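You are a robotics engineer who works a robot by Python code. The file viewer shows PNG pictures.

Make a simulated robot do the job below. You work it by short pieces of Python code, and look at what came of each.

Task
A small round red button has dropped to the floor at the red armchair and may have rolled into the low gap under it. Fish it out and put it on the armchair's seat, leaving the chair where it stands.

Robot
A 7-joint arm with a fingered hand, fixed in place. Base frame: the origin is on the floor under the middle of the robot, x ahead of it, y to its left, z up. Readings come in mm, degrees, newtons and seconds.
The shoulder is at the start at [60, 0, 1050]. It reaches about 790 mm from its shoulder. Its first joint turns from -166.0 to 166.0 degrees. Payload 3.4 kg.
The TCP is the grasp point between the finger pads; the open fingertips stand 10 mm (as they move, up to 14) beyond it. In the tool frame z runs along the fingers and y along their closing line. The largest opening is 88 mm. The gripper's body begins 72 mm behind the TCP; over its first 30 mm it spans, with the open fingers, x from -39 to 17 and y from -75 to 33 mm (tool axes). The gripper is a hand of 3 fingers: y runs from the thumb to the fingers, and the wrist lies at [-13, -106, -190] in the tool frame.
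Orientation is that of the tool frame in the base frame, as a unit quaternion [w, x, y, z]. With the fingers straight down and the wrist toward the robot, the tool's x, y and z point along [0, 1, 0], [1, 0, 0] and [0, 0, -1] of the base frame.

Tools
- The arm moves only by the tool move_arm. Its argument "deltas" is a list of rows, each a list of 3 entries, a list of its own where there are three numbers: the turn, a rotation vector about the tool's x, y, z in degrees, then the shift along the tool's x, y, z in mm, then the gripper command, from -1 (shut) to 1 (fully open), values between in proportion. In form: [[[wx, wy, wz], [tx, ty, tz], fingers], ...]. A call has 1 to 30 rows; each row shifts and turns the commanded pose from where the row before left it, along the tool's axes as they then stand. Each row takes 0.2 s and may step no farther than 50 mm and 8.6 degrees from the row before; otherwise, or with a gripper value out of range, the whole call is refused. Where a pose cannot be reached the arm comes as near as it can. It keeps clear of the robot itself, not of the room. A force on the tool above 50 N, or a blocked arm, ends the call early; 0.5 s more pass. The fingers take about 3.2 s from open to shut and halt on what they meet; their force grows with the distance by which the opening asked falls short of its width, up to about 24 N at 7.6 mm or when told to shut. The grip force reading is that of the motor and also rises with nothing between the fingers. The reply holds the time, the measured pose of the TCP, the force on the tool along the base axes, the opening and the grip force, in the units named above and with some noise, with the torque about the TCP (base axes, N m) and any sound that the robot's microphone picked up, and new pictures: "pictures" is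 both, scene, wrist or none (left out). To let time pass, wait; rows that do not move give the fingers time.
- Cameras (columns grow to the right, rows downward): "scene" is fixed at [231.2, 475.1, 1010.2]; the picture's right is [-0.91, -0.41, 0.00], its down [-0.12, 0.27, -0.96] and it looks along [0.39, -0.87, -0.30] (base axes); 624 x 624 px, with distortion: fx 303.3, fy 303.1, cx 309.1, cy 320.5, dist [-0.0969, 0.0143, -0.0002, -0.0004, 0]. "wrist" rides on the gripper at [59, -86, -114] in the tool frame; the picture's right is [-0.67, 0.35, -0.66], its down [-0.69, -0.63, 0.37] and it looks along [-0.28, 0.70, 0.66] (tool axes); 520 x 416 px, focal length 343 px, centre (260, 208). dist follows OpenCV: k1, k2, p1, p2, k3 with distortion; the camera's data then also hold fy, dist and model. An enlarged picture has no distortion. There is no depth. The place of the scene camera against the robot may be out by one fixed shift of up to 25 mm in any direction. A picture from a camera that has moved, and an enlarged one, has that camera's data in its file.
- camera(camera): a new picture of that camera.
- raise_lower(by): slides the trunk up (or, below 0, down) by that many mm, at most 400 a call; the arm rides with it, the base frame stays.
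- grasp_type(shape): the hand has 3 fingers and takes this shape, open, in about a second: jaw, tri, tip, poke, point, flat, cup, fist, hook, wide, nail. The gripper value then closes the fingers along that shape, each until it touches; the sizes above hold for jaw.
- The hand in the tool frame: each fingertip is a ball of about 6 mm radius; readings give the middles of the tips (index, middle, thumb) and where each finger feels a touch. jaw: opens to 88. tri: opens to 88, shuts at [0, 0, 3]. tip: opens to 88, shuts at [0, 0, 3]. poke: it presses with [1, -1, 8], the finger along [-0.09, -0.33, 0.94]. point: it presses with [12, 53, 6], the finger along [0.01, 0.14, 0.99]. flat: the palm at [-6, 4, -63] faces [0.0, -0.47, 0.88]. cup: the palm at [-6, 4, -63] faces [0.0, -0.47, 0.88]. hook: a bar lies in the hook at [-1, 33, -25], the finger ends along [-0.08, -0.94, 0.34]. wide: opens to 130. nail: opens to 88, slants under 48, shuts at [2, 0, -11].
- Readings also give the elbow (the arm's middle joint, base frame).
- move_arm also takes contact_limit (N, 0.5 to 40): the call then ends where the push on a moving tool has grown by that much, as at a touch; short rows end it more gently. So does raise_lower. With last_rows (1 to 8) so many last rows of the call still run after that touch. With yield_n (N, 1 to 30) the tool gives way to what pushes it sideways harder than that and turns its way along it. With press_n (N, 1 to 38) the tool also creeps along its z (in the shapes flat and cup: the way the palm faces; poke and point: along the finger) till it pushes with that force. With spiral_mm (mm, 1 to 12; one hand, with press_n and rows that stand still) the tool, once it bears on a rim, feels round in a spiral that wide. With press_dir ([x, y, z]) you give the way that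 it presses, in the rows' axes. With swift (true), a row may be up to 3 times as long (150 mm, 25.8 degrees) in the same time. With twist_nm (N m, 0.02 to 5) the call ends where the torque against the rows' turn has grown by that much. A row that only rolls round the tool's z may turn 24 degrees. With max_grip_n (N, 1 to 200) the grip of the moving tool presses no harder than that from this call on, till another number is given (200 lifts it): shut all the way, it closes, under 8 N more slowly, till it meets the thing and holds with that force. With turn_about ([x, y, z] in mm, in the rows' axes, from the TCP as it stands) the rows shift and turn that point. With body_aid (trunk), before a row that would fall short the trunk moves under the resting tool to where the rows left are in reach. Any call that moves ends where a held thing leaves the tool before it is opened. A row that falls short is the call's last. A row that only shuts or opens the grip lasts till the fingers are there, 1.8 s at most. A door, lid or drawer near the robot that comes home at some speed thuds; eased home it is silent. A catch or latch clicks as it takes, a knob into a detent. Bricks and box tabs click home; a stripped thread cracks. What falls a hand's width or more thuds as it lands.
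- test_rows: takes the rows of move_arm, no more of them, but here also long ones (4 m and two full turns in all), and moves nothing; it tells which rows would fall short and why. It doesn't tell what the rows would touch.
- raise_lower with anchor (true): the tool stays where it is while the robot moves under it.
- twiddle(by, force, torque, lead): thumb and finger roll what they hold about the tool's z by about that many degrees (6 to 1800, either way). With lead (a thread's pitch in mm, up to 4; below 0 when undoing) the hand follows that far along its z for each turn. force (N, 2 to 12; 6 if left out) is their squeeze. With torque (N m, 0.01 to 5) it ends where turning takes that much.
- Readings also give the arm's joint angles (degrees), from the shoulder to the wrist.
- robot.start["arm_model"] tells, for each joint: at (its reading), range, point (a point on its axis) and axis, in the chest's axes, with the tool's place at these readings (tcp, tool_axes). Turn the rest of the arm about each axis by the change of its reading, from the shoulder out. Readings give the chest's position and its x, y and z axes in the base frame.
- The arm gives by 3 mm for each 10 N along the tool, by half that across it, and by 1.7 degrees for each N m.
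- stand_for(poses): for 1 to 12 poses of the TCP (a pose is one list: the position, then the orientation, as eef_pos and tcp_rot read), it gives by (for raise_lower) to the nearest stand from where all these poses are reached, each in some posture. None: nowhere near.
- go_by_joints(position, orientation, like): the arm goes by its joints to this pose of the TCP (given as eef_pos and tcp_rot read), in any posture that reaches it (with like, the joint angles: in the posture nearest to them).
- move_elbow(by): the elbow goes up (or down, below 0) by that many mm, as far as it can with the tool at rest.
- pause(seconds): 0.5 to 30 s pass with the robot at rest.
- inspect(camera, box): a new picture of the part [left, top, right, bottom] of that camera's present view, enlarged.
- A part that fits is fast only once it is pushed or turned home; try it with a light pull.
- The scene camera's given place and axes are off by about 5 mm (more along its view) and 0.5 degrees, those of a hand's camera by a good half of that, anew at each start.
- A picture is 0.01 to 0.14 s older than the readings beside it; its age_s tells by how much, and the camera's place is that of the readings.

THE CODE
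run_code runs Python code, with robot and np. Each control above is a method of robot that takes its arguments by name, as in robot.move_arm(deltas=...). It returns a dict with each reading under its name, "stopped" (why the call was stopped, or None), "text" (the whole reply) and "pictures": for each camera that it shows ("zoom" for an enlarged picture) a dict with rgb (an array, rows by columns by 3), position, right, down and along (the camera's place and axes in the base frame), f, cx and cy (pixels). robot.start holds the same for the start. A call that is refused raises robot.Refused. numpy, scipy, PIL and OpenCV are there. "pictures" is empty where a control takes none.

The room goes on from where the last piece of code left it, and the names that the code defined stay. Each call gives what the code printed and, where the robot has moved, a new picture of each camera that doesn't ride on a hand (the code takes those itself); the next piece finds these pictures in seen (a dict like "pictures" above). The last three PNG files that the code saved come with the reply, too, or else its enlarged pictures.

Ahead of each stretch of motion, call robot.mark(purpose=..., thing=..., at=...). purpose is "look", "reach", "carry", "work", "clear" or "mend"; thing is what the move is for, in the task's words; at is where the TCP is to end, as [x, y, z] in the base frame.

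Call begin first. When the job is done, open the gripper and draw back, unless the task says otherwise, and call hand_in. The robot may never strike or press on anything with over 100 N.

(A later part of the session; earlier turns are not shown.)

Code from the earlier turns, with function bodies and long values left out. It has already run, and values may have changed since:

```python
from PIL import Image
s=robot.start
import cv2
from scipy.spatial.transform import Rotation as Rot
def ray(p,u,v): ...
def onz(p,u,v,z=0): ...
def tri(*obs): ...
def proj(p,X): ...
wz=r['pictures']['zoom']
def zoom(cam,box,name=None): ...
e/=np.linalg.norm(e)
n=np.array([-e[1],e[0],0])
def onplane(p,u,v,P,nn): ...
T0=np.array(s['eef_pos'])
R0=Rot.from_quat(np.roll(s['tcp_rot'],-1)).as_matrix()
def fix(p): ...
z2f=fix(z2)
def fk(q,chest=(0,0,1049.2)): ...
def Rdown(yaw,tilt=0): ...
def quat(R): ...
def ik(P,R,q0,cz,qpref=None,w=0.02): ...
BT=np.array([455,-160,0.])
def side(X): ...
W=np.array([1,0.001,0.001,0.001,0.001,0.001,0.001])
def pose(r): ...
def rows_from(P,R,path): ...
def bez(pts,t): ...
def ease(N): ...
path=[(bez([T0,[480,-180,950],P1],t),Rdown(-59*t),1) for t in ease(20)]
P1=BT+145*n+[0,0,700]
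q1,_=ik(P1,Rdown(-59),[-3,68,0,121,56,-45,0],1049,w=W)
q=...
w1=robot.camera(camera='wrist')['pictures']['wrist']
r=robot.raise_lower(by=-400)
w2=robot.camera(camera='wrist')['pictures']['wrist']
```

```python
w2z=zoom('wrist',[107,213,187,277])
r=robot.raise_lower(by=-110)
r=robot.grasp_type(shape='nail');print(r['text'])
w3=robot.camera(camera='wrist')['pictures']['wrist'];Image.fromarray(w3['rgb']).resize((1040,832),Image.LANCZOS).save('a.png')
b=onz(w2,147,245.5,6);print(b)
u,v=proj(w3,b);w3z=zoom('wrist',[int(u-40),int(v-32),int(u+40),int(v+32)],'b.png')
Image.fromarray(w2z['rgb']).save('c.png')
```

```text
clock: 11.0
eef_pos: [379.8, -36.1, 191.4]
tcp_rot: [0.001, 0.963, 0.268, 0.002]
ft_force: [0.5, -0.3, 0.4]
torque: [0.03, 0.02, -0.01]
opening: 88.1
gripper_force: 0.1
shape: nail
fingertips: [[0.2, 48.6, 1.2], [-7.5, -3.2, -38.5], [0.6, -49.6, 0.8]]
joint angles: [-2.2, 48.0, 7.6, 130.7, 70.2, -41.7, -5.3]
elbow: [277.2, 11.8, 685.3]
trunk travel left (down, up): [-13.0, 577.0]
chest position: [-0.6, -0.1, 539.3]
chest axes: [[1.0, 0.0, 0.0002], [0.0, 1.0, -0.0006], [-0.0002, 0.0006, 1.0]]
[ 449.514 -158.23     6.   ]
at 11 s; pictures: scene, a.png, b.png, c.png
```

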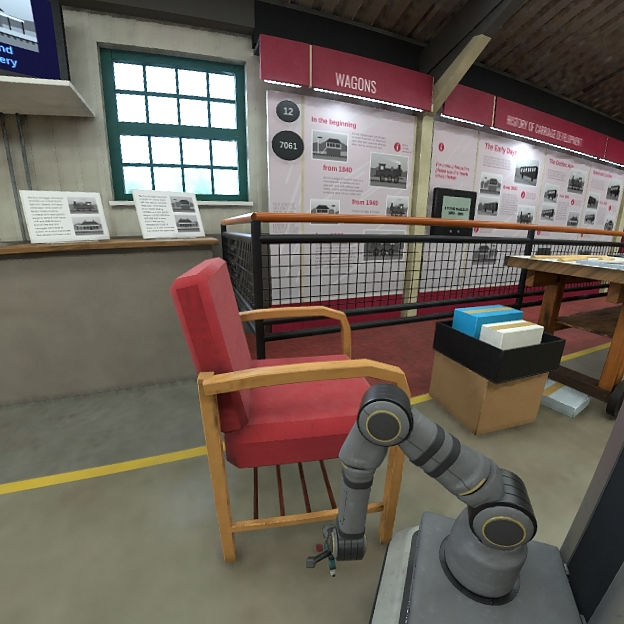

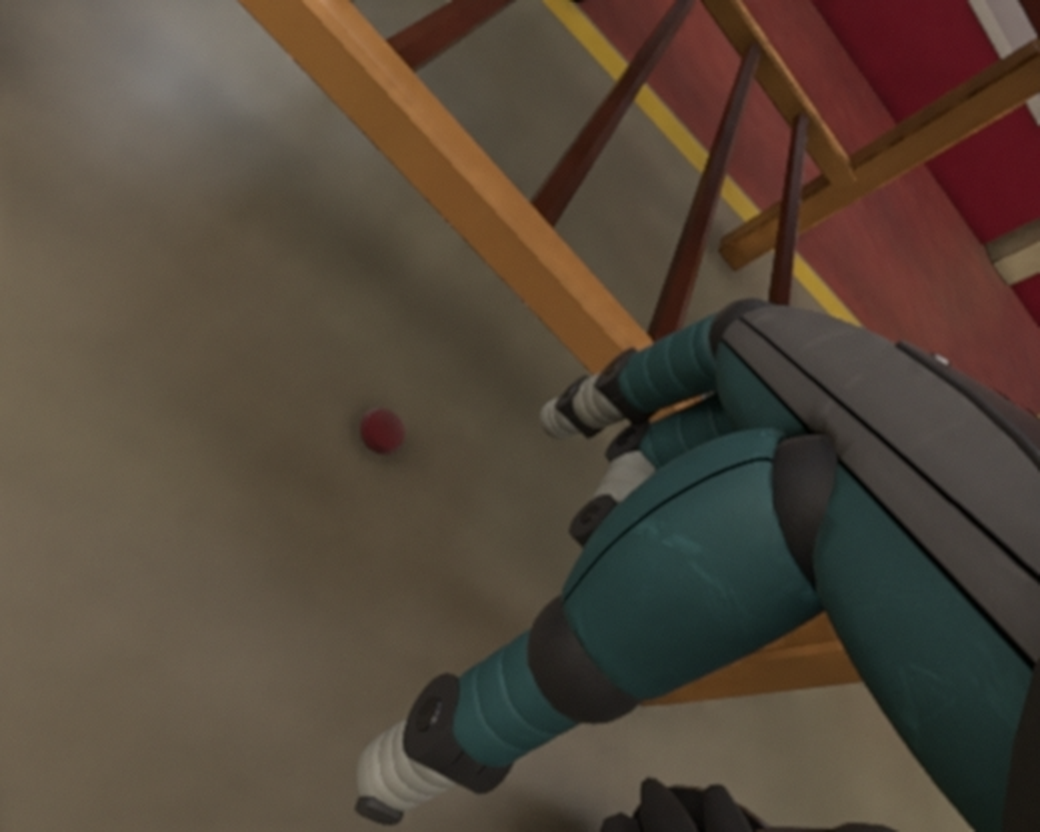

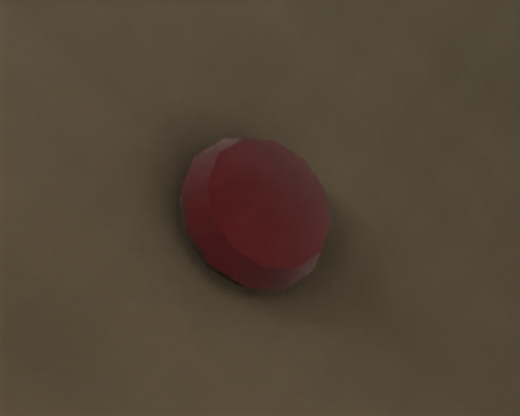

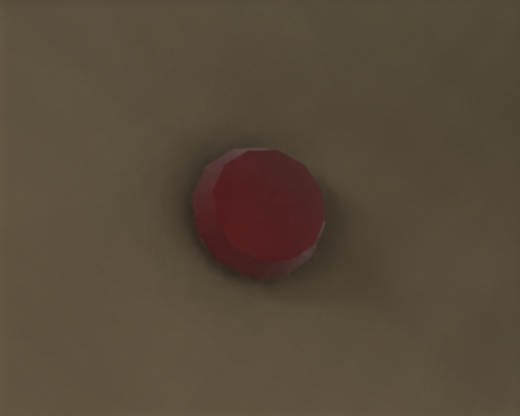

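```python
def circ(p,pts,z):
    X=np.array([onz(p,u,v,z)[:2] for u,v in pts]);A_=np.c_[2*X,np.ones(len(X))];c=np.linalg.lstsq(A_,(X**2).sum(1),rcond=None)[0]
    return c[:2].round(1),round(np.sqrt(c[2]+c[:2]@c[:2]),1)
top3=[(243,138),(218,154),(208,186),(213,222),(236,253),(266,268),(298,267),(321,251),(331,220),(323,186),(302,157),(273,141)]
out3=[(221,138),(194,157),(181,195),(187,236),(211,269),(248,289),(285,288),(312,270)]
top2=[(248,150),(224,166),(213,195),(217,225),(238,250),(267,261),(296,257),(318,238),(326,210),(320,183),(303,161),(276,149)]
out2=[(236,148),(207,167),(192,200),(197,237),(220,265),(255,279),(289,274),(314,254)]
for z in(0,4,8,12): print(z,'top',circ(w3z,top3,z),circ(w2z,top2,z),'out',circ(w3z,out3,z),circ(w2z,out2,z))
# rail lower outer edge from planes
def plane(p,a,b):
    o,d1=ray(p,*a);_,d2=ray(p,*b);m=np.cross(d1,d2);m/=np.linalg.norm(m);return m,m@o
pl=[plane(w1,(0,235),(165,350)),plane(w2,(0,30),(284,287)),plane(w3,(120,0),(296,187))]
for al in(-60,0,60):
    A_=np.array([m for m,_ in pl]+[e]);b_=np.array([d for _,d in pl]+[e@b+al]);X=np.linalg.lstsq(A_,b_,rcond=None)[0];print(X,(X-b)@n,A_@X-b_)
print(tri((w2,139,116),(w3,207,35)),tri((w2,202,174),(w3,276,113)))
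for t in r['fingertips']:
    P,R=pose(r);print(2*proj(w3,P+R@np.array(t)))
```

```text
0 top (array([ 451.4, -164.4]), np.float64(12.2)) (array([ 451.3, -164.2]), np.float64(12.2)) out (array([ 450.4, -160.3]), np.float64(14.0)) (array([ 450.2, -161.2]), np.float64(14.0))
4 top (array([ 450.5, -161.3]), np.float64(12.1)) (array([ 450.6, -162. ]), np.float64(12.0)) out (array([ 449.5, -157.3]), np.float64(13.9)) (array([ 449.6, -158.9]), np.float64(13.9))
8 top (array([ 449.6, -158.3]), np.float64(11.9)) (array([ 450. , -159.7]), np.float64(11.9)) out (array([ 448.6, -154.3]), np.float64(13.7)) (array([ 449. , -156.7]), np.float64(13.7))
12 top (array([ 448.8, -155.2]), np.float64(11.8)) (array([ 449.3, -157.5]), np.float64(11.8)) out (array([ 447.7, -151.2]), np.float64(13.5)) (array([ 448.3, -154.5]), np.float64(13.6))
[ 397.052 -187.42   136.835] 2.080231199803644 [-0.033  0.075 -0.046 -0.   ]
[ 447.285 -154.531  137.449] 4.319320993323663 [-0.065  0.148 -0.091 -0.   ]
[ 497.517 -121.642  138.064] 6.558410786843667 [-0.097  0.222 -0.135 -0.   ]
(array([ 543.9, -112.8,  160.4]), [np.float64(0.8), np.float64(0.8)]) (array([ 480.6, -158.8,  157.5]), [np.float64(1.0), np.float64(1.0)])
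[565.503 399.562]
[656.777 518.356]
[393.342 743.92 ]
at 11 s; pictures: none, as the robot has not moved
```

```python
BT=np.array([452.5,-159,0.]);YAW=-57;RG=Rdown(YAW);nn=-RG[:,1];ee=RG[:,0]
P,R=pose(r)
P2=BT+25*nn+[0,0,26];G=42/44-1
def slerp(Ra,Rb,t): return Ra@Rot.from_rotvec(t*Rot.from_matrix(Ra.T@Rb).as_rotvec()).as_matrix()
path=[(bez([P,BT+105*nn+[0,0,45],P2],t),slerp(R,RG,t),G) for t in ease(11)]
for p,_,_ in path: print(((p-BT)@nn).round(0),p[2].round(0),end=' | ')
rows=rows_from(P,R,path);tr=robot.test_rows(deltas=rows)['text'];print(tr)
if 'every row is in reach' in tr:
    robot.mark(purpose='reach',thing='red button',at=[float(a) for a in P2])
    r=robot.move_arm(deltas=rows);print(r['text'])
    w4=robot.camera(camera='wrist')['pictures']['wrist'];Image.fromarray(w4['rgb']).resize((1040,832),Image.LANCZOS).save('a.png')
    w4z=zoom('wrist',[160,190,360,350],'b.png')
```

```text
138.0 175.0 | 132.0 154.0 | 123.0 131.0 | 113.0 108.0 | 101.0 87.0 | 88.0 68.0 | 73.0 53.0 | 59.0 41.0 | 46.0 33.0 | 34.0 29.0 | 25.0 26.0 | every row is in reach
fingertips at the last pose, as now bent (base frame): [[465.0, -179.0, 22.0], [430.0, -139.0, 62.0], [411.0, -96.0, 23.0]]
clock: 13.9
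eef_pos: [437.8, -138.6, 25.2]
tcp_rot: [0.001, 0.959, 0.284, -0.003]
ft_force: [-0.7, 0.4, 0.8]
torque: [0.0, 0.01, 0.0]
opening: 43.1
gripper_force: 0.0
shape: nail
fingertips: [[0.3, 26.6, -10.8], [-6.5, -3.1, -38.9], [0.5, -27.8, -12.7]]
joint angles: [6.3, 86.2, -3.6, 90.4, 51.7, -32.0, -1.4]
elbow: [320.4, -32.6, 523.1]
joints allow a turn about the tool's z of: [90.0, -150.0]
trunk travel left (down, up): [-13.0, 577.0]
chest position: [-0.5, -0.2, 539.3]
chest axes: [[1.0, 0.0, 0.0001], [0.0, 1.0, -0.0004], [-0.0001, 0.0004, 1.0]]
at 14 s; pictures: scene, a.png, b.png
```

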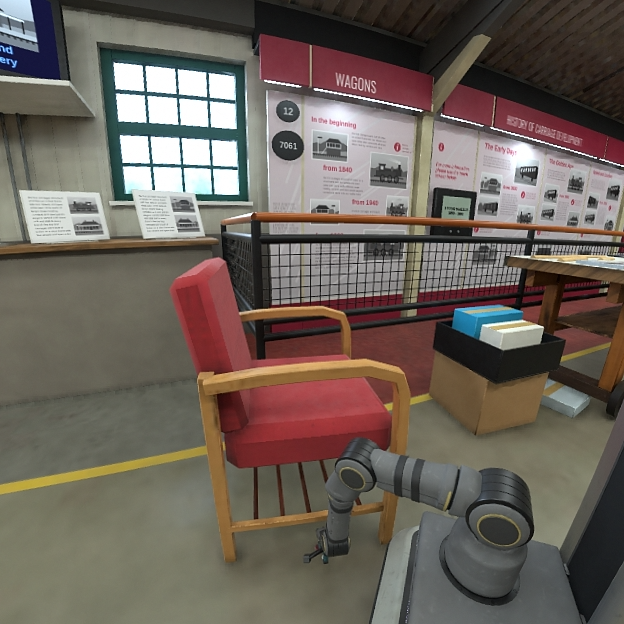

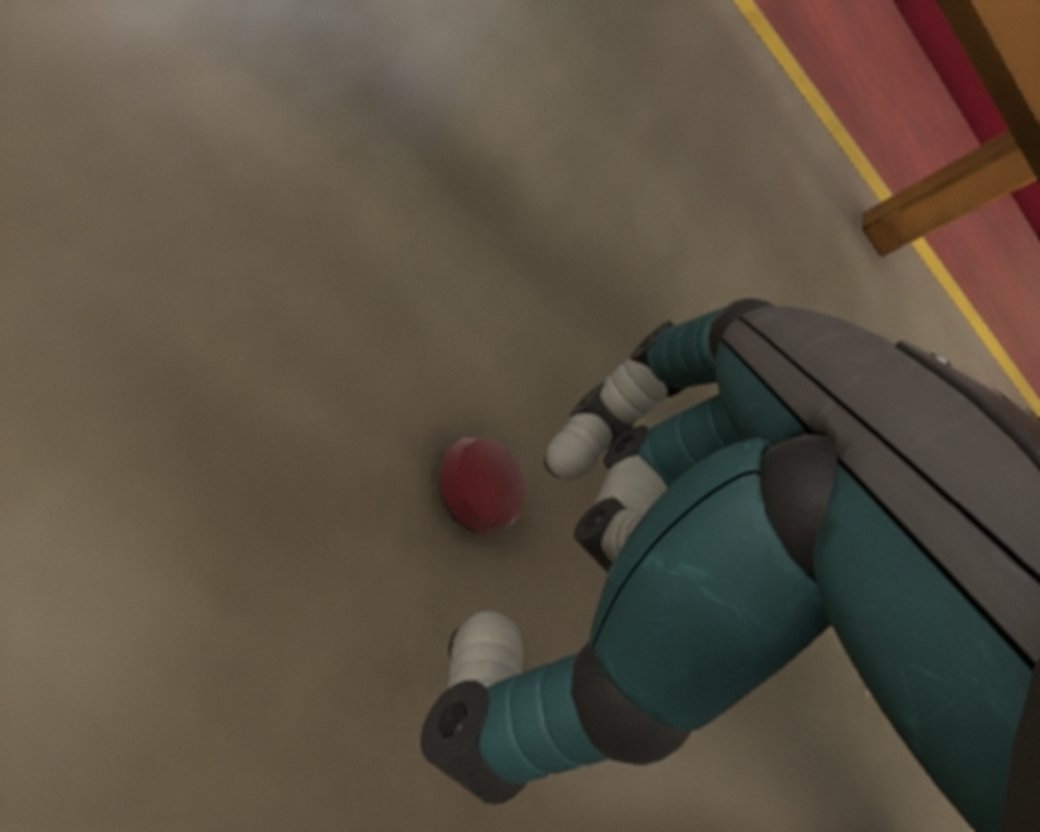

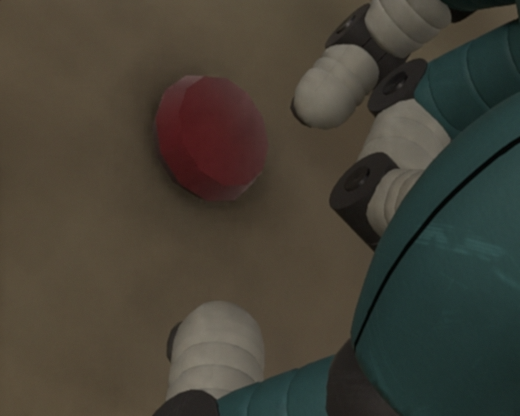

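```python
P,R=pose(r)
tips=[P+R@np.array(t) for t in r['fingertips']]
ds=[]
for X,uv in[(tips[0],(321,100)),(tips[2],(220,341))]:
    o,d=ray(w4z,*uv);dd=(X-o)-d*((X-o)@d);ds.append(dd);print(proj(w4z,X),uv,dd,R.T@dd,'r px',6*w4z['f']/((X-o)@w4z['along']))
w4b=zoom('wrist',[196,207,286,279],'a.png')
top4=[(203,75),(186,88),(180,120),(186,152),(204,178),(229,188),(252,183),(265,165),(267,135),(258,110),(242,88),(222,76)]
out4=[(186,75),(164,92),(154,126),(160,160),(181,187),(208,201),(236,199)]
for z in(0,2,4,6,8,10,12): print(z,'top',circ(w4z,top4,z),circ(w3z,top3,z),circ(w2z,top2,z),'out',circ(w4z,out4,z),circ(w2z,out2,z))
```

```text
[318.9    79.367] (321, 100) [ 3.669 -0.537  0.966] [ 2.779  2.448 -0.983] r px 32.372601793864135
[210.849 325.958] (220, 341) [ 2.341  0.135 -0.553] [2.04  1.161 0.54 ] r px 42.391923623384116
0 top (array([ 452.1, -168.2]), np.float64(12.8)) (array([ 451.4, -164.4]), np.float64(12.2)) (array([ 451.3, -164.2]), np.float64(12.2)) out (array([ 451.8, -162.9]), np.float64(14.2)) (array([ 450.2, -161.2]), np.float64(14.0))
2 top (array([ 451.9, -166.3]), np.float64(12.6)) (array([ 451. , -162.9]), np.float64(12.2)) (array([ 451. , -163.1]), np.float64(12.1)) out (array([ 451.6, -161. ]), np.float64(14.0)) (array([ 449.9, -160. ]), np.float64(13.9))
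4 top (array([ 451.8, -164.3]), np.float64(12.4)) (array([ 450.5, -161.3]), np.float64(12.1)) (array([ 450.6, -162. ]), np.float64(12.0)) out (array([ 451.4, -159.2]), np.float64(13.8)) (array([ 449.6, -158.9]), np.float64(13.9))
6 top (array([ 451.6, -162.4]), np.float64(12.2)) (array([ 450.1, -159.8]), np.float64(12.0)) (array([ 450.3, -160.9]), np.float64(12.0)) out (array([ 451.3, -157.3]), np.float64(13.6)) (array([ 449.3, -157.8]), np.float64(13.8))
8 top (array([ 451.4, -160.4]), np.float64(12.1)) (array([ 449.6, -158.3]), np.float64(11.9)) (array([ 450. , -159.7]), np.float64(11.9)) out (array([ 451.1, -155.4]), np.float64(13.4)) (array([ 449. , -156.7]), np.float64(13.7))
10 top (array([ 451.3, -158.5]), np.float64(11.9)) (array([ 449.2, -156.7]), np.float64(11.8)) (array([ 449.7, -158.6]), np.float64(11.9)) out (array([ 450.9, -153.6]), np.float64(13.2)) (array([ 448.6, -155.6]), np.float64(13.7))
12 top (array([ 451.1, -156.5]), np.float64(11.7)) (array([ 448.8, -155.2]), np.float64(11.8)) (array([ 449.3, -157.5]), np.float64(11.8)) out (array([ 450.8, -151.7]), np.float64(13.0)) (array([ 448.3, -154.5]), np.float64(13.6))
at 14 s; pictures: a.png
```

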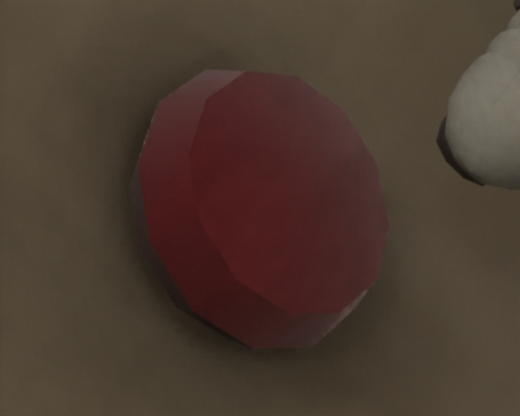

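```python
BT=np.array([454.2,-158.8,0.]);RG=Rdown(YAW,1.5)
mid=np.array([0.4,-0.6,-11.7])
P3=BT+[0,0,11]-RG@mid
path=[(bez([P2,P3+[0,0,17],P3],t),slerp(Rdown(YAW),RG,t),G) for t in ease(6)]
robot.mark(purpose='reach',thing='red button',at=[float(a) for a in P3])
r=robot.move_arm(deltas=rows_from((P+P2)/2,Rdown(YAW),path));print(P3,r['text'])
w5=robot.camera(camera='wrist')['pictures']['wrist']
w5z=zoom('wrist',[160,190,360,350])
P,R=pose(r)
def overlay(p,C,name,off=np.array([3,-0.2,0.2])):
    im=cv2.resize(p['rgb'],None,fx=2,fy=2,interpolation=cv2.INTER_CUBIC)
    for rad,z in((12,10),(13.9,4.5)):
        for a in np.linspace(0,2*np.pi,36):
            q=2*proj(p,np.array([C[0]+rad*np.cos(a),C[1]+rad*np.sin(a),z])-off);cv2.circle(im,(int(q[0]),int(q[1])),1,(255,255,0),-1)
    Image.fromarray(im).save(name)
print(P+R@mid);overlay(w5z,P+R@mid,'a.png')
```

```text
[ 454.358 -159.778   -0.68 ] clock: 15.6
eef_pos: [454.5, -160.1, -2.2]
tcp_rot: [0.013, 0.959, 0.284, 0.001]
ft_force: [-0.5, 0.2, 0.7]
torque: [-0.03, 0.01, -0.01]
opening: 43.1
gripper_force: 0.1
shape: nail
fingertips: [[0.3, 26.6, -10.8], [-6.5, -3.1, -38.9], [0.5, -27.8, -12.7]]
joint angles: [7.3, 94.0, -5.6, 78.6, 54.6, -29.5, -4.9]
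elbow: [313.9, -34.8, 486.1]
joints allow a turn about the tool's z of: [70.0, -130.0]
trunk travel left (down, up): [-13.0, 577.0]
chest position: [-0.5, -0.2, 539.3]
chest axes: [[1.0, 0.0, 0.0], [0.0, 1.0, -0.0003], [0.0, 0.0003, 1.0]]
[ 454.4   -159.094    9.479]
at 16 s; pictures: scene, a.png
```

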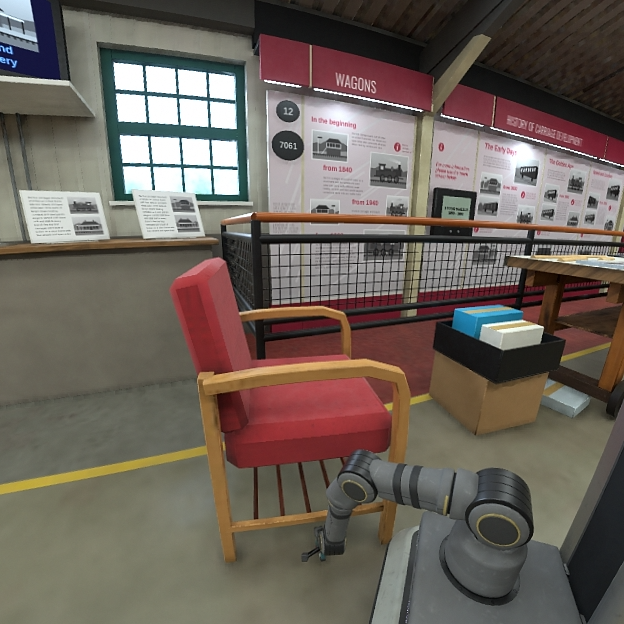

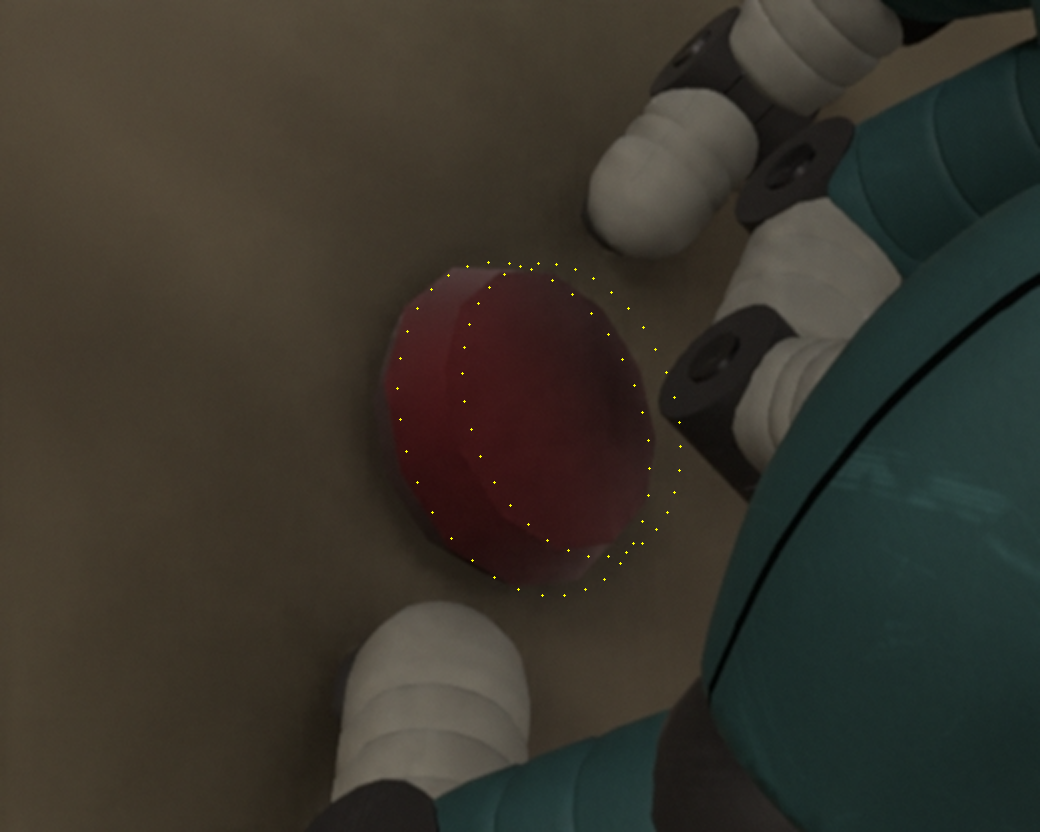

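```python
robot.mark(purpose='reach',thing='red button',at=[454.5,-160,-6])
Z=[0,0,0]
r=robot.move_arm(deltas=[[Z,Z,G]]*4,press_n=3);print(r['text'])
w6z=zoom('wrist',[160,190,360,350]);P,R=pose(r);print(P+R@mid);overlay(w6z,P+R@mid,'a.png')
```

```text
clock: 16.9
eef_pos: [455.3, -159.2, -4.0]
tcp_rot: [0.012, 0.959, 0.284, 0.0]
ft_force: [-1.7, 0.4, 6.0]
mean force: [-0.44, 0.16, 2.15]
torque: [0.12, 0.13, 0.04]
opening: 42.6
gripper_force: 0.1
shape: nail
fingertips: [[0.3, 26.6, -10.8], [-6.5, -3.1, -38.9], [0.5, -27.8, -12.7]]
touch: [-, -, [-3.7, -22.9, -4.9]]
joint angles: [7.3, 94.5, -5.6, 77.9, 54.8, -29.2, -5.2]
elbow: [314.0, -34.2, 484.5]
joints allow a turn about the tool's z of: [70.0, -120.0]
trunk travel left (down, up): [-13.0, 577.0]
chest position: [-0.7, -0.1, 539.4]
chest axes: [[1.0, 0.0, 0.0005], [0.0, 1.0, -0.0005], [-0.0005, 0.0005, 1.0]]
[ 455.229 -158.21     7.68 ]
at 17 s; pictures: scene, a.png
```

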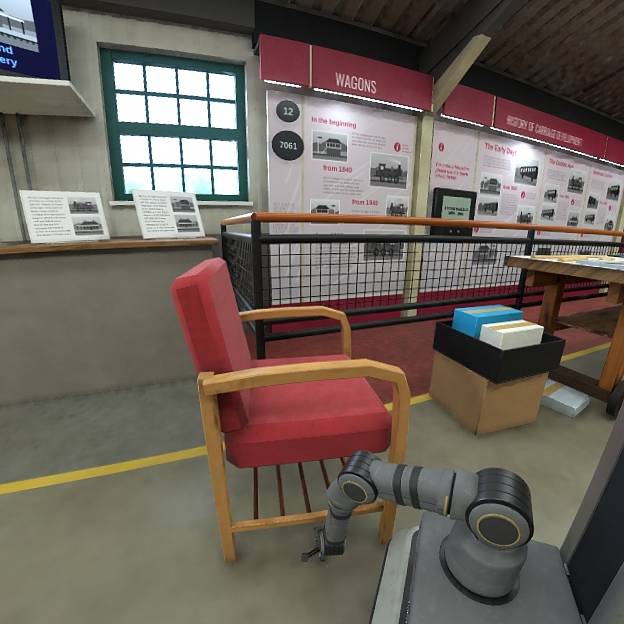

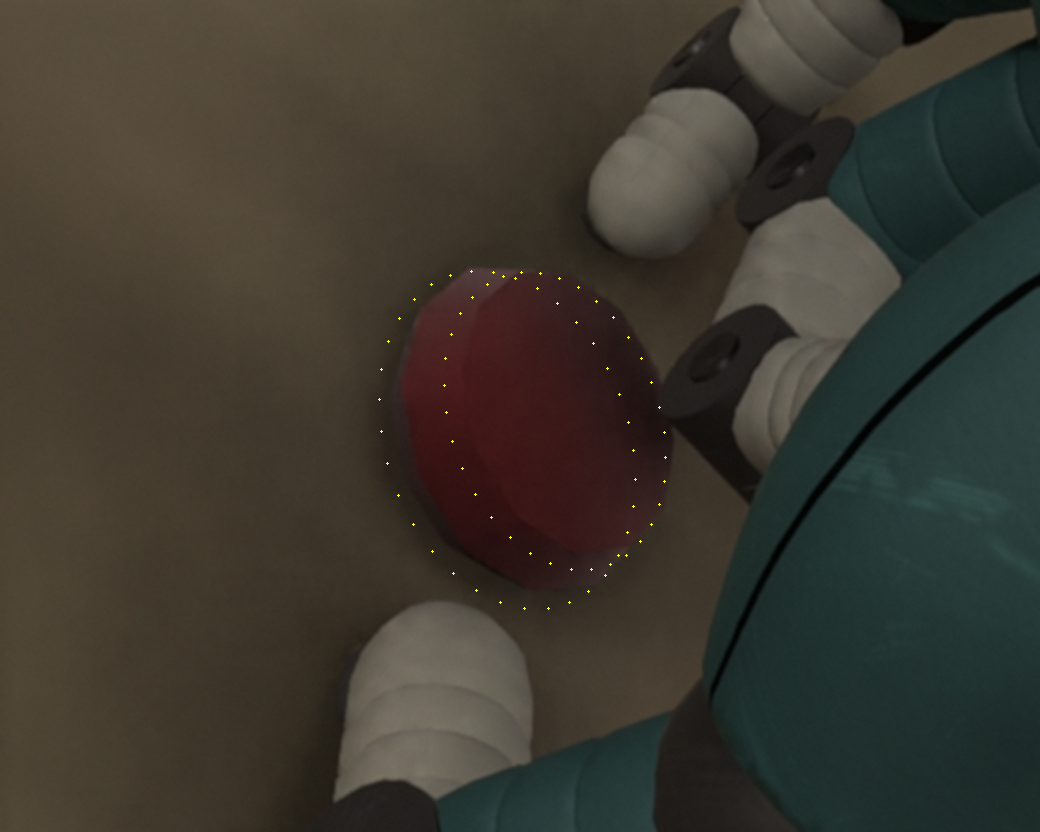

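```python
r=robot.move_arm(deltas=[[Z,Z,-1]]*3,press_n=3,max_grip_n=5);print(r['text'])
w7z=zoom('wrist',[160,190,360,350]);P,R=pose(r);print(P+R@mid);overlay(w7z,P+R@mid,'a.png')
```

```text
clock: 19.1
eef_pos: [453.8, -159.9, -3.8]
tcp_rot: [0.012, 0.959, 0.284, 0.0]
ft_force: [-1.7, 0.6, 3.0]
mean force: [-1.7, 1.37, 3.56]
torque: [0.06, 0.02, -0.02]
opening: 20.9
gripper_force: 5.0
shape: nail
fingertips: [[2.6, 10.1, -9.7], [-7.6, -3.2, -44.9], [1.0, -24.0, -11.6]]
touch: [[1.0, 7.1, -9.3], -, [1.2, -19.5, -9.3]]
joint angles: [7.2, 94.4, -5.6, 78.2, 54.7, -29.4, -5.0]
elbow: [314.0, -34.2, 484.5]
joints allow a turn about the tool's z of: [70.0, -120.0]
trunk travel left (down, up): [-13.0, 577.0]
chest position: [-0.7, -0.2, 539.3]
chest axes: [[1.0, 0.0, 0.0003], [0.0, 1.0, -0.0004], [-0.0003, 0.0004, 1.0]]
[ 453.729 -158.91     7.88 ]
at 19 s; pictures: scene, a.png
```

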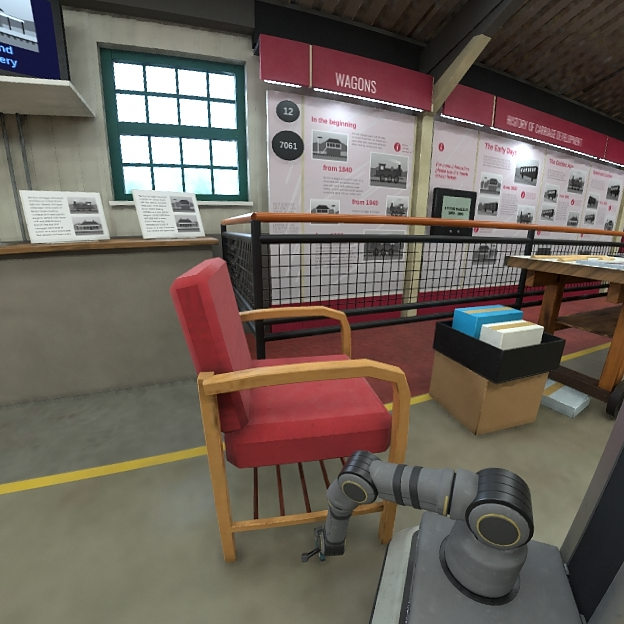

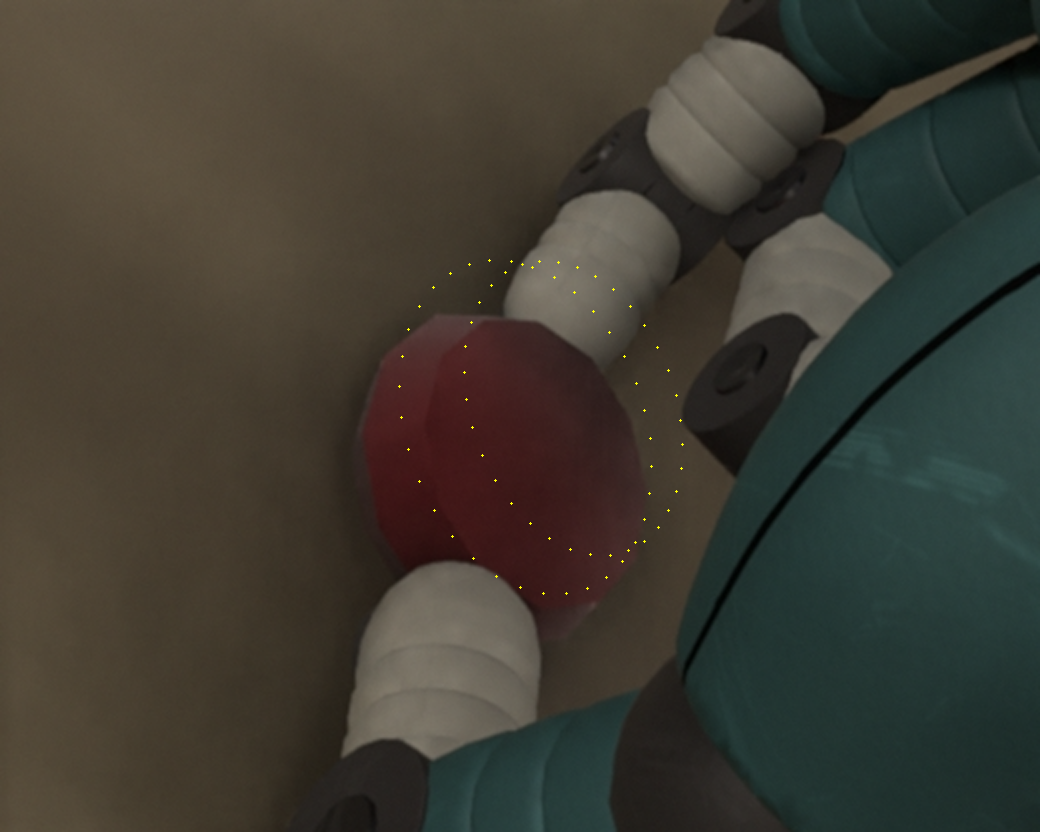

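```python
P,R=pose(r)
P4=P+22*nn+[0,0,24]
path=[(P+[0,0,5],R,-1),(P+[0,0,12],R,-1),(P+3*nn+[0,0,18],R,-1),(P+11*nn+[0,0,22],R,-1),(P4,R,-1)]
robot.mark(purpose='carry',thing='red button',at=[float(a) for a in P4])
r=robot.move_arm(deltas=rows_from(P,R,path));print(r['text'])
w8z=zoom('wrist',[160,190,360,350],'a.png')
```

```text
clock: 20.6
eef_pos: [442.1, -141.9, 19.7]
tcp_rot: [0.013, 0.959, 0.284, 0.002]
ft_force: [-0.2, 1.1, -0.4]
torque: [-0.02, -0.04, 0.0]
opening: 20.9
gripper_force: 4.6
shape: nail
fingertips: [[2.2, 10.1, -10.4], [-6.9, -2.7, -48.1], [1.7, -24.0, -12.2]]
touch: [[2.1, 6.7, -8.8], -, [2.0, -19.1, -10.3]]
joint angles: [5.7, 88.3, -4.1, 87.8, 52.4, -32.8, -1.3]
elbow: [319.5, -28.8, 515.2]
joints allow a turn about the tool's z of: [90.0, -150.0]
trunk travel left (down, up): [-12.0, 578.0]
chest position: [-0.5, -0.2, 539.3]
chest axes: [[1.0, 0.0, 0.0], [0.0, 1.0, -0.0004], [0.0, 0.0004, 1.0]]
at 21 s; pictures: scene, a.png
```

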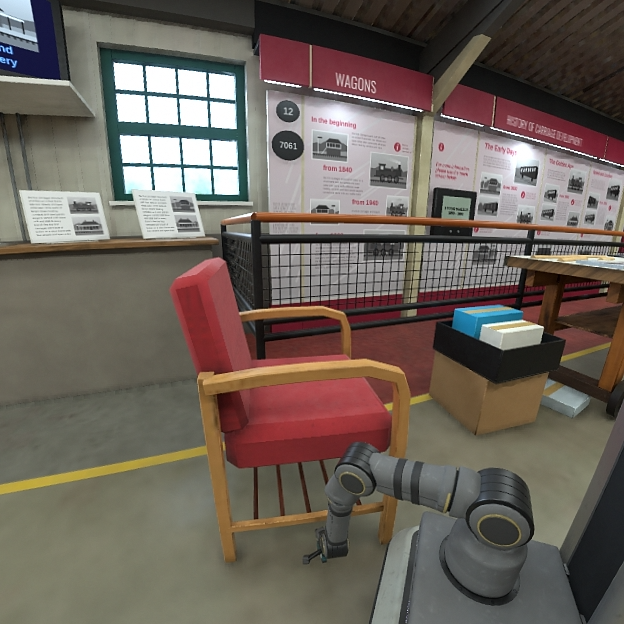

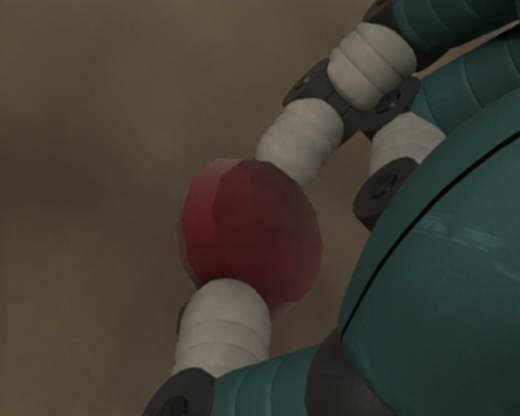

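```python
def lineat(pl,al):
    A_=np.array([m for m,_ in pl]+[ee]);b_=np.array([d for _,d in pl]+[ee@BT+al]);X=np.linalg.lstsq(A_,b_,rcond=None)[0];return X.round(0),round((X-BT)@nn)
print('arm inner top',lineat([plane(w1,(175,0),(322,163)),plane(wz,(186,20),(160,200))],0))
print('arm outer top',lineat([plane(w1,(125,0),(300,170)),plane(wz,(140,20),(102,200))],0))
print('seat far',lineat([plane(w1,(250,24),(342,137)),plane(wz,(426,100),(434,250))],0))
def ch(X): X=np.array(X);return np.array([(X-BT)@ee,(X-BT)@nn,X[2]]).round(0)
print([ch(onz(wz,u,v,480)) for u,v in[(190,22),(425,88),(436,328),(130,335)]])
print('armrest',[ch(onz(wz,u,v,665)) for u,v in[(80,325),(128,326),(100,200),(160,203),(135,0),(187,0)]])
arm=np.array([BT+a*ee+b_*nn+[0,0,z] for a in np.arange(-230,290,10) for b_ in(15,-15,-50) for z in(640,685)])
def clear(pts):
    out=[]
    for a,b_ in((1,3),(4,5),(5,6)):
        S=np.linspace(pts[a],pts[b_],20);out.append(round(np.linalg.norm(S[:,None]-arm[None],axis=2).min()))
    return out
for cz in(880,939):
  for al,sd in((-60,-230),(-30,-230),(-60,-260),(-30,-260)):
    for yaw in(-57,-35,-15):
        T=BT+al*ee+sd*nn+[0,0,478]
        q,err=ik(T,Rdown(yaw),[40,90,0,50,0,20,0],cz,w=np.array([.001,.001,1,.001,.001,.001,.001]));pts=fk(q,(0,0,cz))[2]
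        print(cz,al,sd,yaw,T.round(0),q.round(0),round(err,1),clear(pts))
```

```text
arm inner top (array([ 464., -173.,  668.]), -18)
arm outer top (array([ 440., -137.,  675.]), 26)
seat far (array([ 722., -572.,  475.]), -492)
[array([193., -76., 480.]), array([ 197., -488.,  480.]), array([-202., -482.,  480.]), array([-201.,  -59.,  480.])]
armrest [array([-207.,   27.,  665.]), array([-208.,   -7.,  665.]), array([-110.,   29.,  665.]), array([-108.,  -18.,  665.]), array([ 86.,  30., 665.]), array([104., -17., 665.])]
880 -60 -230 -57 [ 529. -384.  478.] [ 37.  85.  -0.  52. -56.  14.  71.] 0.0 [203, 44, 76]
880 -60 -230 -35 [ 529. -384.  478.] [ 42.  85.   0.  51.  31.   8. -36.] 0.0 [200, 53, 88]
880 -60 -230 -15 [ 529. -384.  478.] [ 45.  90.   0.  41.  49.  24. -72.] 0.0 [178, 60, 111]
880 -30 -230 -57 [ 554. -368.  478.] [ 34.  88.  -0.  45. -48.  18.  66.] 0.0 [192, 41, 76]
880 -30 -230 -35 [ 554. -368.  478.] [ 38.  87.   0.  46.  13.  10. -15.] 0.0 [192, 49, 88]
880 -30 -230 -15 [ 554. -368.  478.] [ 42.  93.   0.  35.  42.  24. -62.] 0.0 [168, 56, 111]
880 -60 -260 -57 [ 545. -410.  478.] [ 38.  96.  -0.  28. -30.  23.  44.] 0.0 [160, 48, 106]
880 -60 -260 -35 [ 545. -410.  478.] [ 43.  97.   0.  27.  14.  20. -19.] 0.0 [155, 53, 118]
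880 -60 -260 -15 [ 545. -410.  478.] [ 46. 104.  -0.  14.  34.  33. -55.] 10.2 [136, 48, 129]
880 -30 -260 -57 [ 571. -393.  478.] [ 35. 104.  -0.  14. -27.  29.  41.] 4.7 [144, 35, 101]
880 -30 -260 -35 [ 571. -393.  478.] [ 39. 104.  -0.  14.   6.  25.  -9.] 3.6 [140, 40, 114]
880 -30 -260 -15 [ 571. -393.  478.] [ 43. 104.  -0.  14.  32.  31. -51.] 15.6 [138, 46, 123]
939 -60 -230 -57 [ 529. -384.  478.] [ 37. 103.  -0.  29. -43.  17.  58.] 0.0 [192, 39, 76]
939 -60 -230 -35 [ 529. -384.  478.] [ 42. 103.   0.  29.  19.  12. -24.] 0.0 [189, 46, 88]
939 -60 -230 -15 [ 529. -384.  478.] [ 45. 110.  -0.  14.  40.  28. -61.] 8.3 [168, 46, 102]
939 -30 -230 -57 [ 554. -368.  478.] [ 34. 110.  -0.  14. -34.  25.  51.] 4.3 [177, 29, 72]
939 -30 -230 -35 [ 554. -368.  478.] [ 38. 111.  -0.  14.   7.  19.  -9.] 2.6 [172, 36, 86]
939 -30 -230 -15 [ 554. -368.  478.] [ 42. 110.  -0.  14.  38.  26. -57.] 13.8 [171, 44, 96]
939 -60 -260 -57 [ 545. -410.  478.] [ 38. 110.  -0.  14. -30.  22.  43.] 18.5 [174, 40, 87]
939 -60 -260 -35 [ 545. -410.  478.] [ 42. 110.  -0.  14.  13.  19. -19.] 19.2 [171, 46, 97]
939 -60 -260 -15 [ 545. -410.  478.] [ 46. 109.  -0.  14.  40.  27. -62.] 31.9 [170, 53, 106]
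939 -30 -260 -57 [ 571. -393.  478.] [ 35. 110.  -0.  14. -33.  23.  49.] 27.1 [177, 38, 79]
939 -30 -260 -35 [ 571. -393.  478.] [ 39. 110.  -0.  14.   8.  18. -11.] 26.1 [173, 44, 90]
939 -30 -260 -15 [ 571. -393.  478.] [ 43. 109.  -0.  14.  38.  25. -57.] 37.3 [172, 52, 100]
at 21 s; pictures: none, as the robot has not moved
```

```python
prof=[(a,682) for a in np.arange(-210,290,10)]+[(-210-8*i,682-4*i) for i in range(8)]+[(-255,z) for z in range(400,650,20)]
print([ch(onplane(z2f,u,v,BT+27*nn,nn)) for u,v in[(110,234),(250,218),(378,208),(436,224),(445,260)]])
arm=np.array([BT+a*ee+b_*nn+[0,0,z] for a,z in prof for b_ in(28,5,-20)])
for cz in(860,900,939):
  for al,sd in((-100,-170),(-100,-200),(-100,-230),(-100,-260),(-70,-215)):
    for yaw in(-57,-30,-5):
        T=BT+al*ee+sd*nn+[0,0,475]
        q,err=ik(T,Rdown(yaw),[40,90,0,50,0,20,0],cz,w=np.array([.001,.001,1,.001,.001,.001,.001]));pts=fk(q,(0,0,cz))[2]
        print(cz,al,sd,yaw,T.round(0),q.round(0),round(err,1),clear(pts))
```

```text
[array([287.,  27., 674.]), array([ 88.,  27., 684.]), array([-108.,   27.,  686.]), array([-205.,   27.,  651.]), array([-228.,   27.,  584.])]
860 -100 -170 -57 [ 463. -356.  475.] [ 39.  69.  -0.  83.  54. -13. -40.] 0.0 [253, 32, 47]
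860 -100 -170 -30 [ 463. -356.  475.] [ 46.  69.   0.  81. -55. -12.  41.] 0.0 [247, 46, 64]
860 -100 -170 -5 [ 463. -356.  475.] [  51.   74.    0.   71.   76.   26. -113.] 0.0 [227, 68, 96]
860 -100 -200 -57 [ 479. -381.  475.] [  40.   73.    0.   73. -102.   10.  115.] 0.0 [233, 53, 76]
860 -100 -200 -30 [ 479. -381.  475.] [  47.   74.    0.   71.   94.   10. -108.] 0.0 [227, 66, 93]
860 -100 -200 -5 [ 479. -381.  475.] [ 51.  80.   0.  59.  63.  29. -99.] 0.0 [200, 82, 126]
860 -100 -230 -57 [ 496. -406.  475.] [ 41.  78.  -0.  61. -65.  10.  77.] 0.0 [208, 70, 106]
860 -100 -230 -30 [ 496. -406.  475.] [ 47.  80.   0.  58.  59.  12. -72.] 0.0 [200, 80, 123]
860 -100 -230 -5 [ 496. -406.  475.] [ 51.  88.   0.  40.  50.  34. -85.] 0.0 [162, 84, 156]
860 -100 -260 -57 [ 512. -431.  475.] [ 42.  86.  -0.  45. -35.  15.  46.] 0.0 [175, 78, 135]
860 -100 -260 -30 [ 512. -431.  475.] [ 48.  89.   0.  40.  35.  19. -47.] 0.0 [162, 82, 152]
860 -100 -260 -5 [ 512. -431.  475.] [ 51. 102.  -0.  14.  39.  43. -71.] 11.0 [116, 63, 173]
860 -70 -215 -57 [ 513. -377.  475.] [ 38.  77.  -0.  64. -73.  12.  88.] 0.0 [215, 60, 91]
860 -70 -215 -30 [ 513. -377.  475.] [ 43.  78.   0.  62.  66.   9. -77.] 0.0 [210, 72, 108]
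860 -70 -215 -5 [ 513. -377.  475.] [ 48.  85.   0.  48.  55.  30. -88.] 0.0 [179, 83, 141]
900 -100 -170 -57 [ 463. -356.  475.] [ 39.  77.  -0.  77.  50. -14. -35.] 0.0 [255, 32, 47]
900 -100 -170 -30 [ 463. -356.  475.] [ 46.  77.   0.  75. -50. -12.  36.] 0.0 [250, 47, 64]
900 -100 -170 -5 [ 463. -356.  475.] [  51.   82.    0.   64.   77.   26. -115.] 0.0 [229, 69, 96]
900 -100 -200 -57 [ 479. -381.  475.] [ 40.  81.  -0.  66.  74. -10. -60.] 0.0 [235, 54, 76]
900 -100 -200 -30 [ 479. -381.  475.] [  47.   82.   -0.   63.   98.   10. -112.] 0.0 [228, 66, 93]
900 -100 -200 -5 [ 479. -381.  475.] [ 51.  89.   0.  49.  63.  29. -99.] 0.0 [200, 82, 126]
900 -100 -230 -57 [ 496. -406.  475.] [ 41.  87.  -0.  53. -65.  10.  77.] 0.0 [208, 70, 106]
900 -100 -230 -30 [ 496. -406.  475.] [ 47.  89.   0.  49.  57.  12. -71.] 0.0 [199, 79, 123]
900 -100 -230 -5 [ 496. -406.  475.] [ 51. 106.   0.  16.  43.  40. -76.] 0.0 [140, 66, 156]
900 -100 -260 -57 [ 512. -431.  475.] [ 42.  98.  -0.  31. -30.  18.  40.] 0.0 [166, 72, 135]
900 -100 -260 -30 [ 512. -431.  475.] [ 48. 107.  -0.  14.  25.  26. -37.] 0.6 [138, 63, 152]
900 -100 -260 -5 [ 512. -431.  475.] [ 51. 106.  -0.  14.  43.  39. -75.] 23.8 [139, 70, 158]
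900 -70 -215 -57 [ 513. -377.  475.] [ 38.  86.  -0.  55. -74.  12.  89.] 0.0 [216, 61, 91]
900 -70 -215 -30 [ 513. -377.  475.] [ 43.  87.   0.  54.  66.   9. -77.] 0.0 [210, 72, 108]
900 -70 -215 -5 [ 513. -377.  475.] [ 48.  95.   0.  35.  52.  31. -84.] 0.0 [173, 79, 141]
939 -100 -170 -57 [ 463. -356.  475.] [ 39.  85.  -0.  68.  49. -14. -34.] 0.0 [255, 33, 47]
939 -100 -170 -30 [ 463. -356.  475.] [ 46.  86.   0.  66. -49. -13.  36.] 0.0 [250, 47, 64]
939 -100 -170 -5 [ 463. -356.  475.] [  51.   91.    0.   54.   76.   26. -113.] 0.0 [227, 69, 96]
939 -100 -200 -57 [ 479. -381.  475.] [ 40.  90.  -0.  57.  77. -10. -63.] 0.0 [234, 53, 76]
939 -100 -200 -30 [ 479. -381.  475.] [  47.   91.    0.   54.   94.   10. -108.] 0.0 [226, 66, 93]
939 -100 -200 -5 [ 479. -381.  475.] [ 51. 100.   0.  35.  58.  31. -93.] 0.0 [191, 76, 126]
939 -100 -230 -57 [ 496. -406.  475.] [ 41.  98.  -0.  39. -54.  11.  66.] 0.0 [202, 67, 106]
939 -100 -230 -30 [ 496. -406.  475.] [ 47. 101.   0.  34.  46.  14. -59.] 0.0 [190, 73, 123]
939 -100 -230 -5 [ 496. -406.  475.] [ 51. 110.  -0.  14.  46.  36. -79.] 15.0 [161, 68, 139]
939 -100 -260 -57 [ 512. -431.  475.] [ 42. 111.  -0.  14. -25.  21.  36.] 10.4 [164, 60, 124]
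939 -100 -260 -30 [ 512. -431.  475.] [ 48. 110.  -0.  14.  29.  21. -41.] 16.2 [162, 67, 135]
939 -100 -260 -5 [ 512. -431.  475.] [ 51. 109.  -0.  14.  46.  35. -79.] 38.4 [163, 75, 142]
939 -70 -215 -57 [ 513. -377.  475.] [ 38.  96.  -0.  43. -66.  13.  81.] 0.0 [211, 59, 91]
939 -70 -215 -30 [ 513. -377.  475.] [ 43.  97.   0.  41.  55.  10. -65.] 0.0 [204, 69, 108]
939 -70 -215 -5 [ 513. -377.  475.] [ 48. 111.  -0.  14.  45.  35. -76.] 6.4 [161, 64, 134]
at 21 s; pictures: none, as the robot has not moved
```

```python
P,R=pose(r)
P5=BT+110*nn+[0,0,400]
path=[(bez([P,BT+125*nn+[0,0,30],BT+110*nn+[0,0,150],P5],t),slerp(R,Rdown(-50),t),-1) for t in ease(18)]
for p,_,_ in path: print(((p-BT)@nn).round(0),p[2].round(0),end=' | ')
rows=rows_from(P,R,path);tr=robot.test_rows(deltas=rows)['text'];print(tr)
if 'every row is in reach' in tr:
    robot.mark(purpose='carry',thing='red button',at=[float(a) for a in P5])
    r=robot.move_arm(deltas=rows);print(r['text'])
    if r['stopped'] is None and r['opening']>15:
        robot.mark(purpose='carry',thing='red button',at=[float(a) for a in P5+[0,0,340]])
        r=robot.raise_lower(by=340);print(r['text'])
    w9=robot.camera(camera='wrist')['pictures']['wrist'];Image.fromarray(w9['rgb']).resize((1040,832),Image.LANCZOS).save('a.png')
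```

```text
30.0 21.0 | 42.0 24.0 | 53.0 28.0 | 65.0 35.0 | 76.0 45.0 | 86.0 58.0 | 94.0 75.0 | 100.0 96.0 | 104.0 120.0 | 108.0 148.0 | 110.0 178.0 | 110.0 211.0 | 111.0 246.0 | 111.0 281.0 | 110.0 315.0 | 110.0 348.0 | 110.0 376.0 | 110.0 400.0 | every row is in reach
fingertips at the last pose, as now bent (base frame): [[403.0, -74.0, 410.0], [389.0, -70.0, 448.0], [381.0, -48.0, 412.0]]
clock: 24.6
eef_pos: [395.7, -66.1, 400.2]
tcp_rot: [-0.001, 0.94, 0.342, 0.0]
ft_force: [-0.4, 0.2, -0.3]
torque: [0.0, 0.02, 0.01]
opening: 20.9
gripper_force: 5.2
shape: nail
fingertips: [[2.2, 10.1, -10.4], [-6.9, -2.7, -48.1], [1.7, -24.0, -12.2]]
touch: [[1.3, 7.1, -8.1], -, [1.5, -18.4, -10.1]]
joint angles: [-2.8, -1.6, -1.4, 140.1, 118.2, -32.2, -77.3]
elbow: [88.3, -3.3, 800.5]
joints allow a turn about the tool's z of: [300.0, -30.0]
trunk travel left (down, up): [-12.0, 578.0]
chest position: [-0.8, -0.1, 539.1]
chest axes: [[1.0, 0.0, 0.0005], [0.0, 1.0, -0.0005], [-0.0005, 0.0005, 1.0]]
clock: 29.4
eef_pos: [395.2, -66.1, 739.7]
tcp_rot: [-0.002, 0.94, 0.341, -0.001]
ft_force: [-0.3, 0.0, 0.4]
torque: [-0.03, -0.01, 0.0]
opening: 20.9
gripper_force: 4.6
shape: nail
fingertips: [[2.2, 10.1, -10.4], [-6.9, -2.7, -48.1], [-0.3, -23.3, -11.7]]
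touch: [[1.8, 7.0, -8.8], -, [0.9, -19.0, -10.0]]
joint angles: [-3.6, -1.4, -2.2, 140.0, 118.1, -32.2, -77.1]
elbow: [89.0, 1.7, 1141.3]
trunk travel left (down, up): [-352.0, 238.0]
chest position: [0.3, 1.3, 878.2]
chest axes: [[1.0, 0.0, 0.0005], [0.0, 1.0, -0.0005], [-0.0005, 0.0005, 1.0]]
at 29 s; pictures: scene, a.png
```

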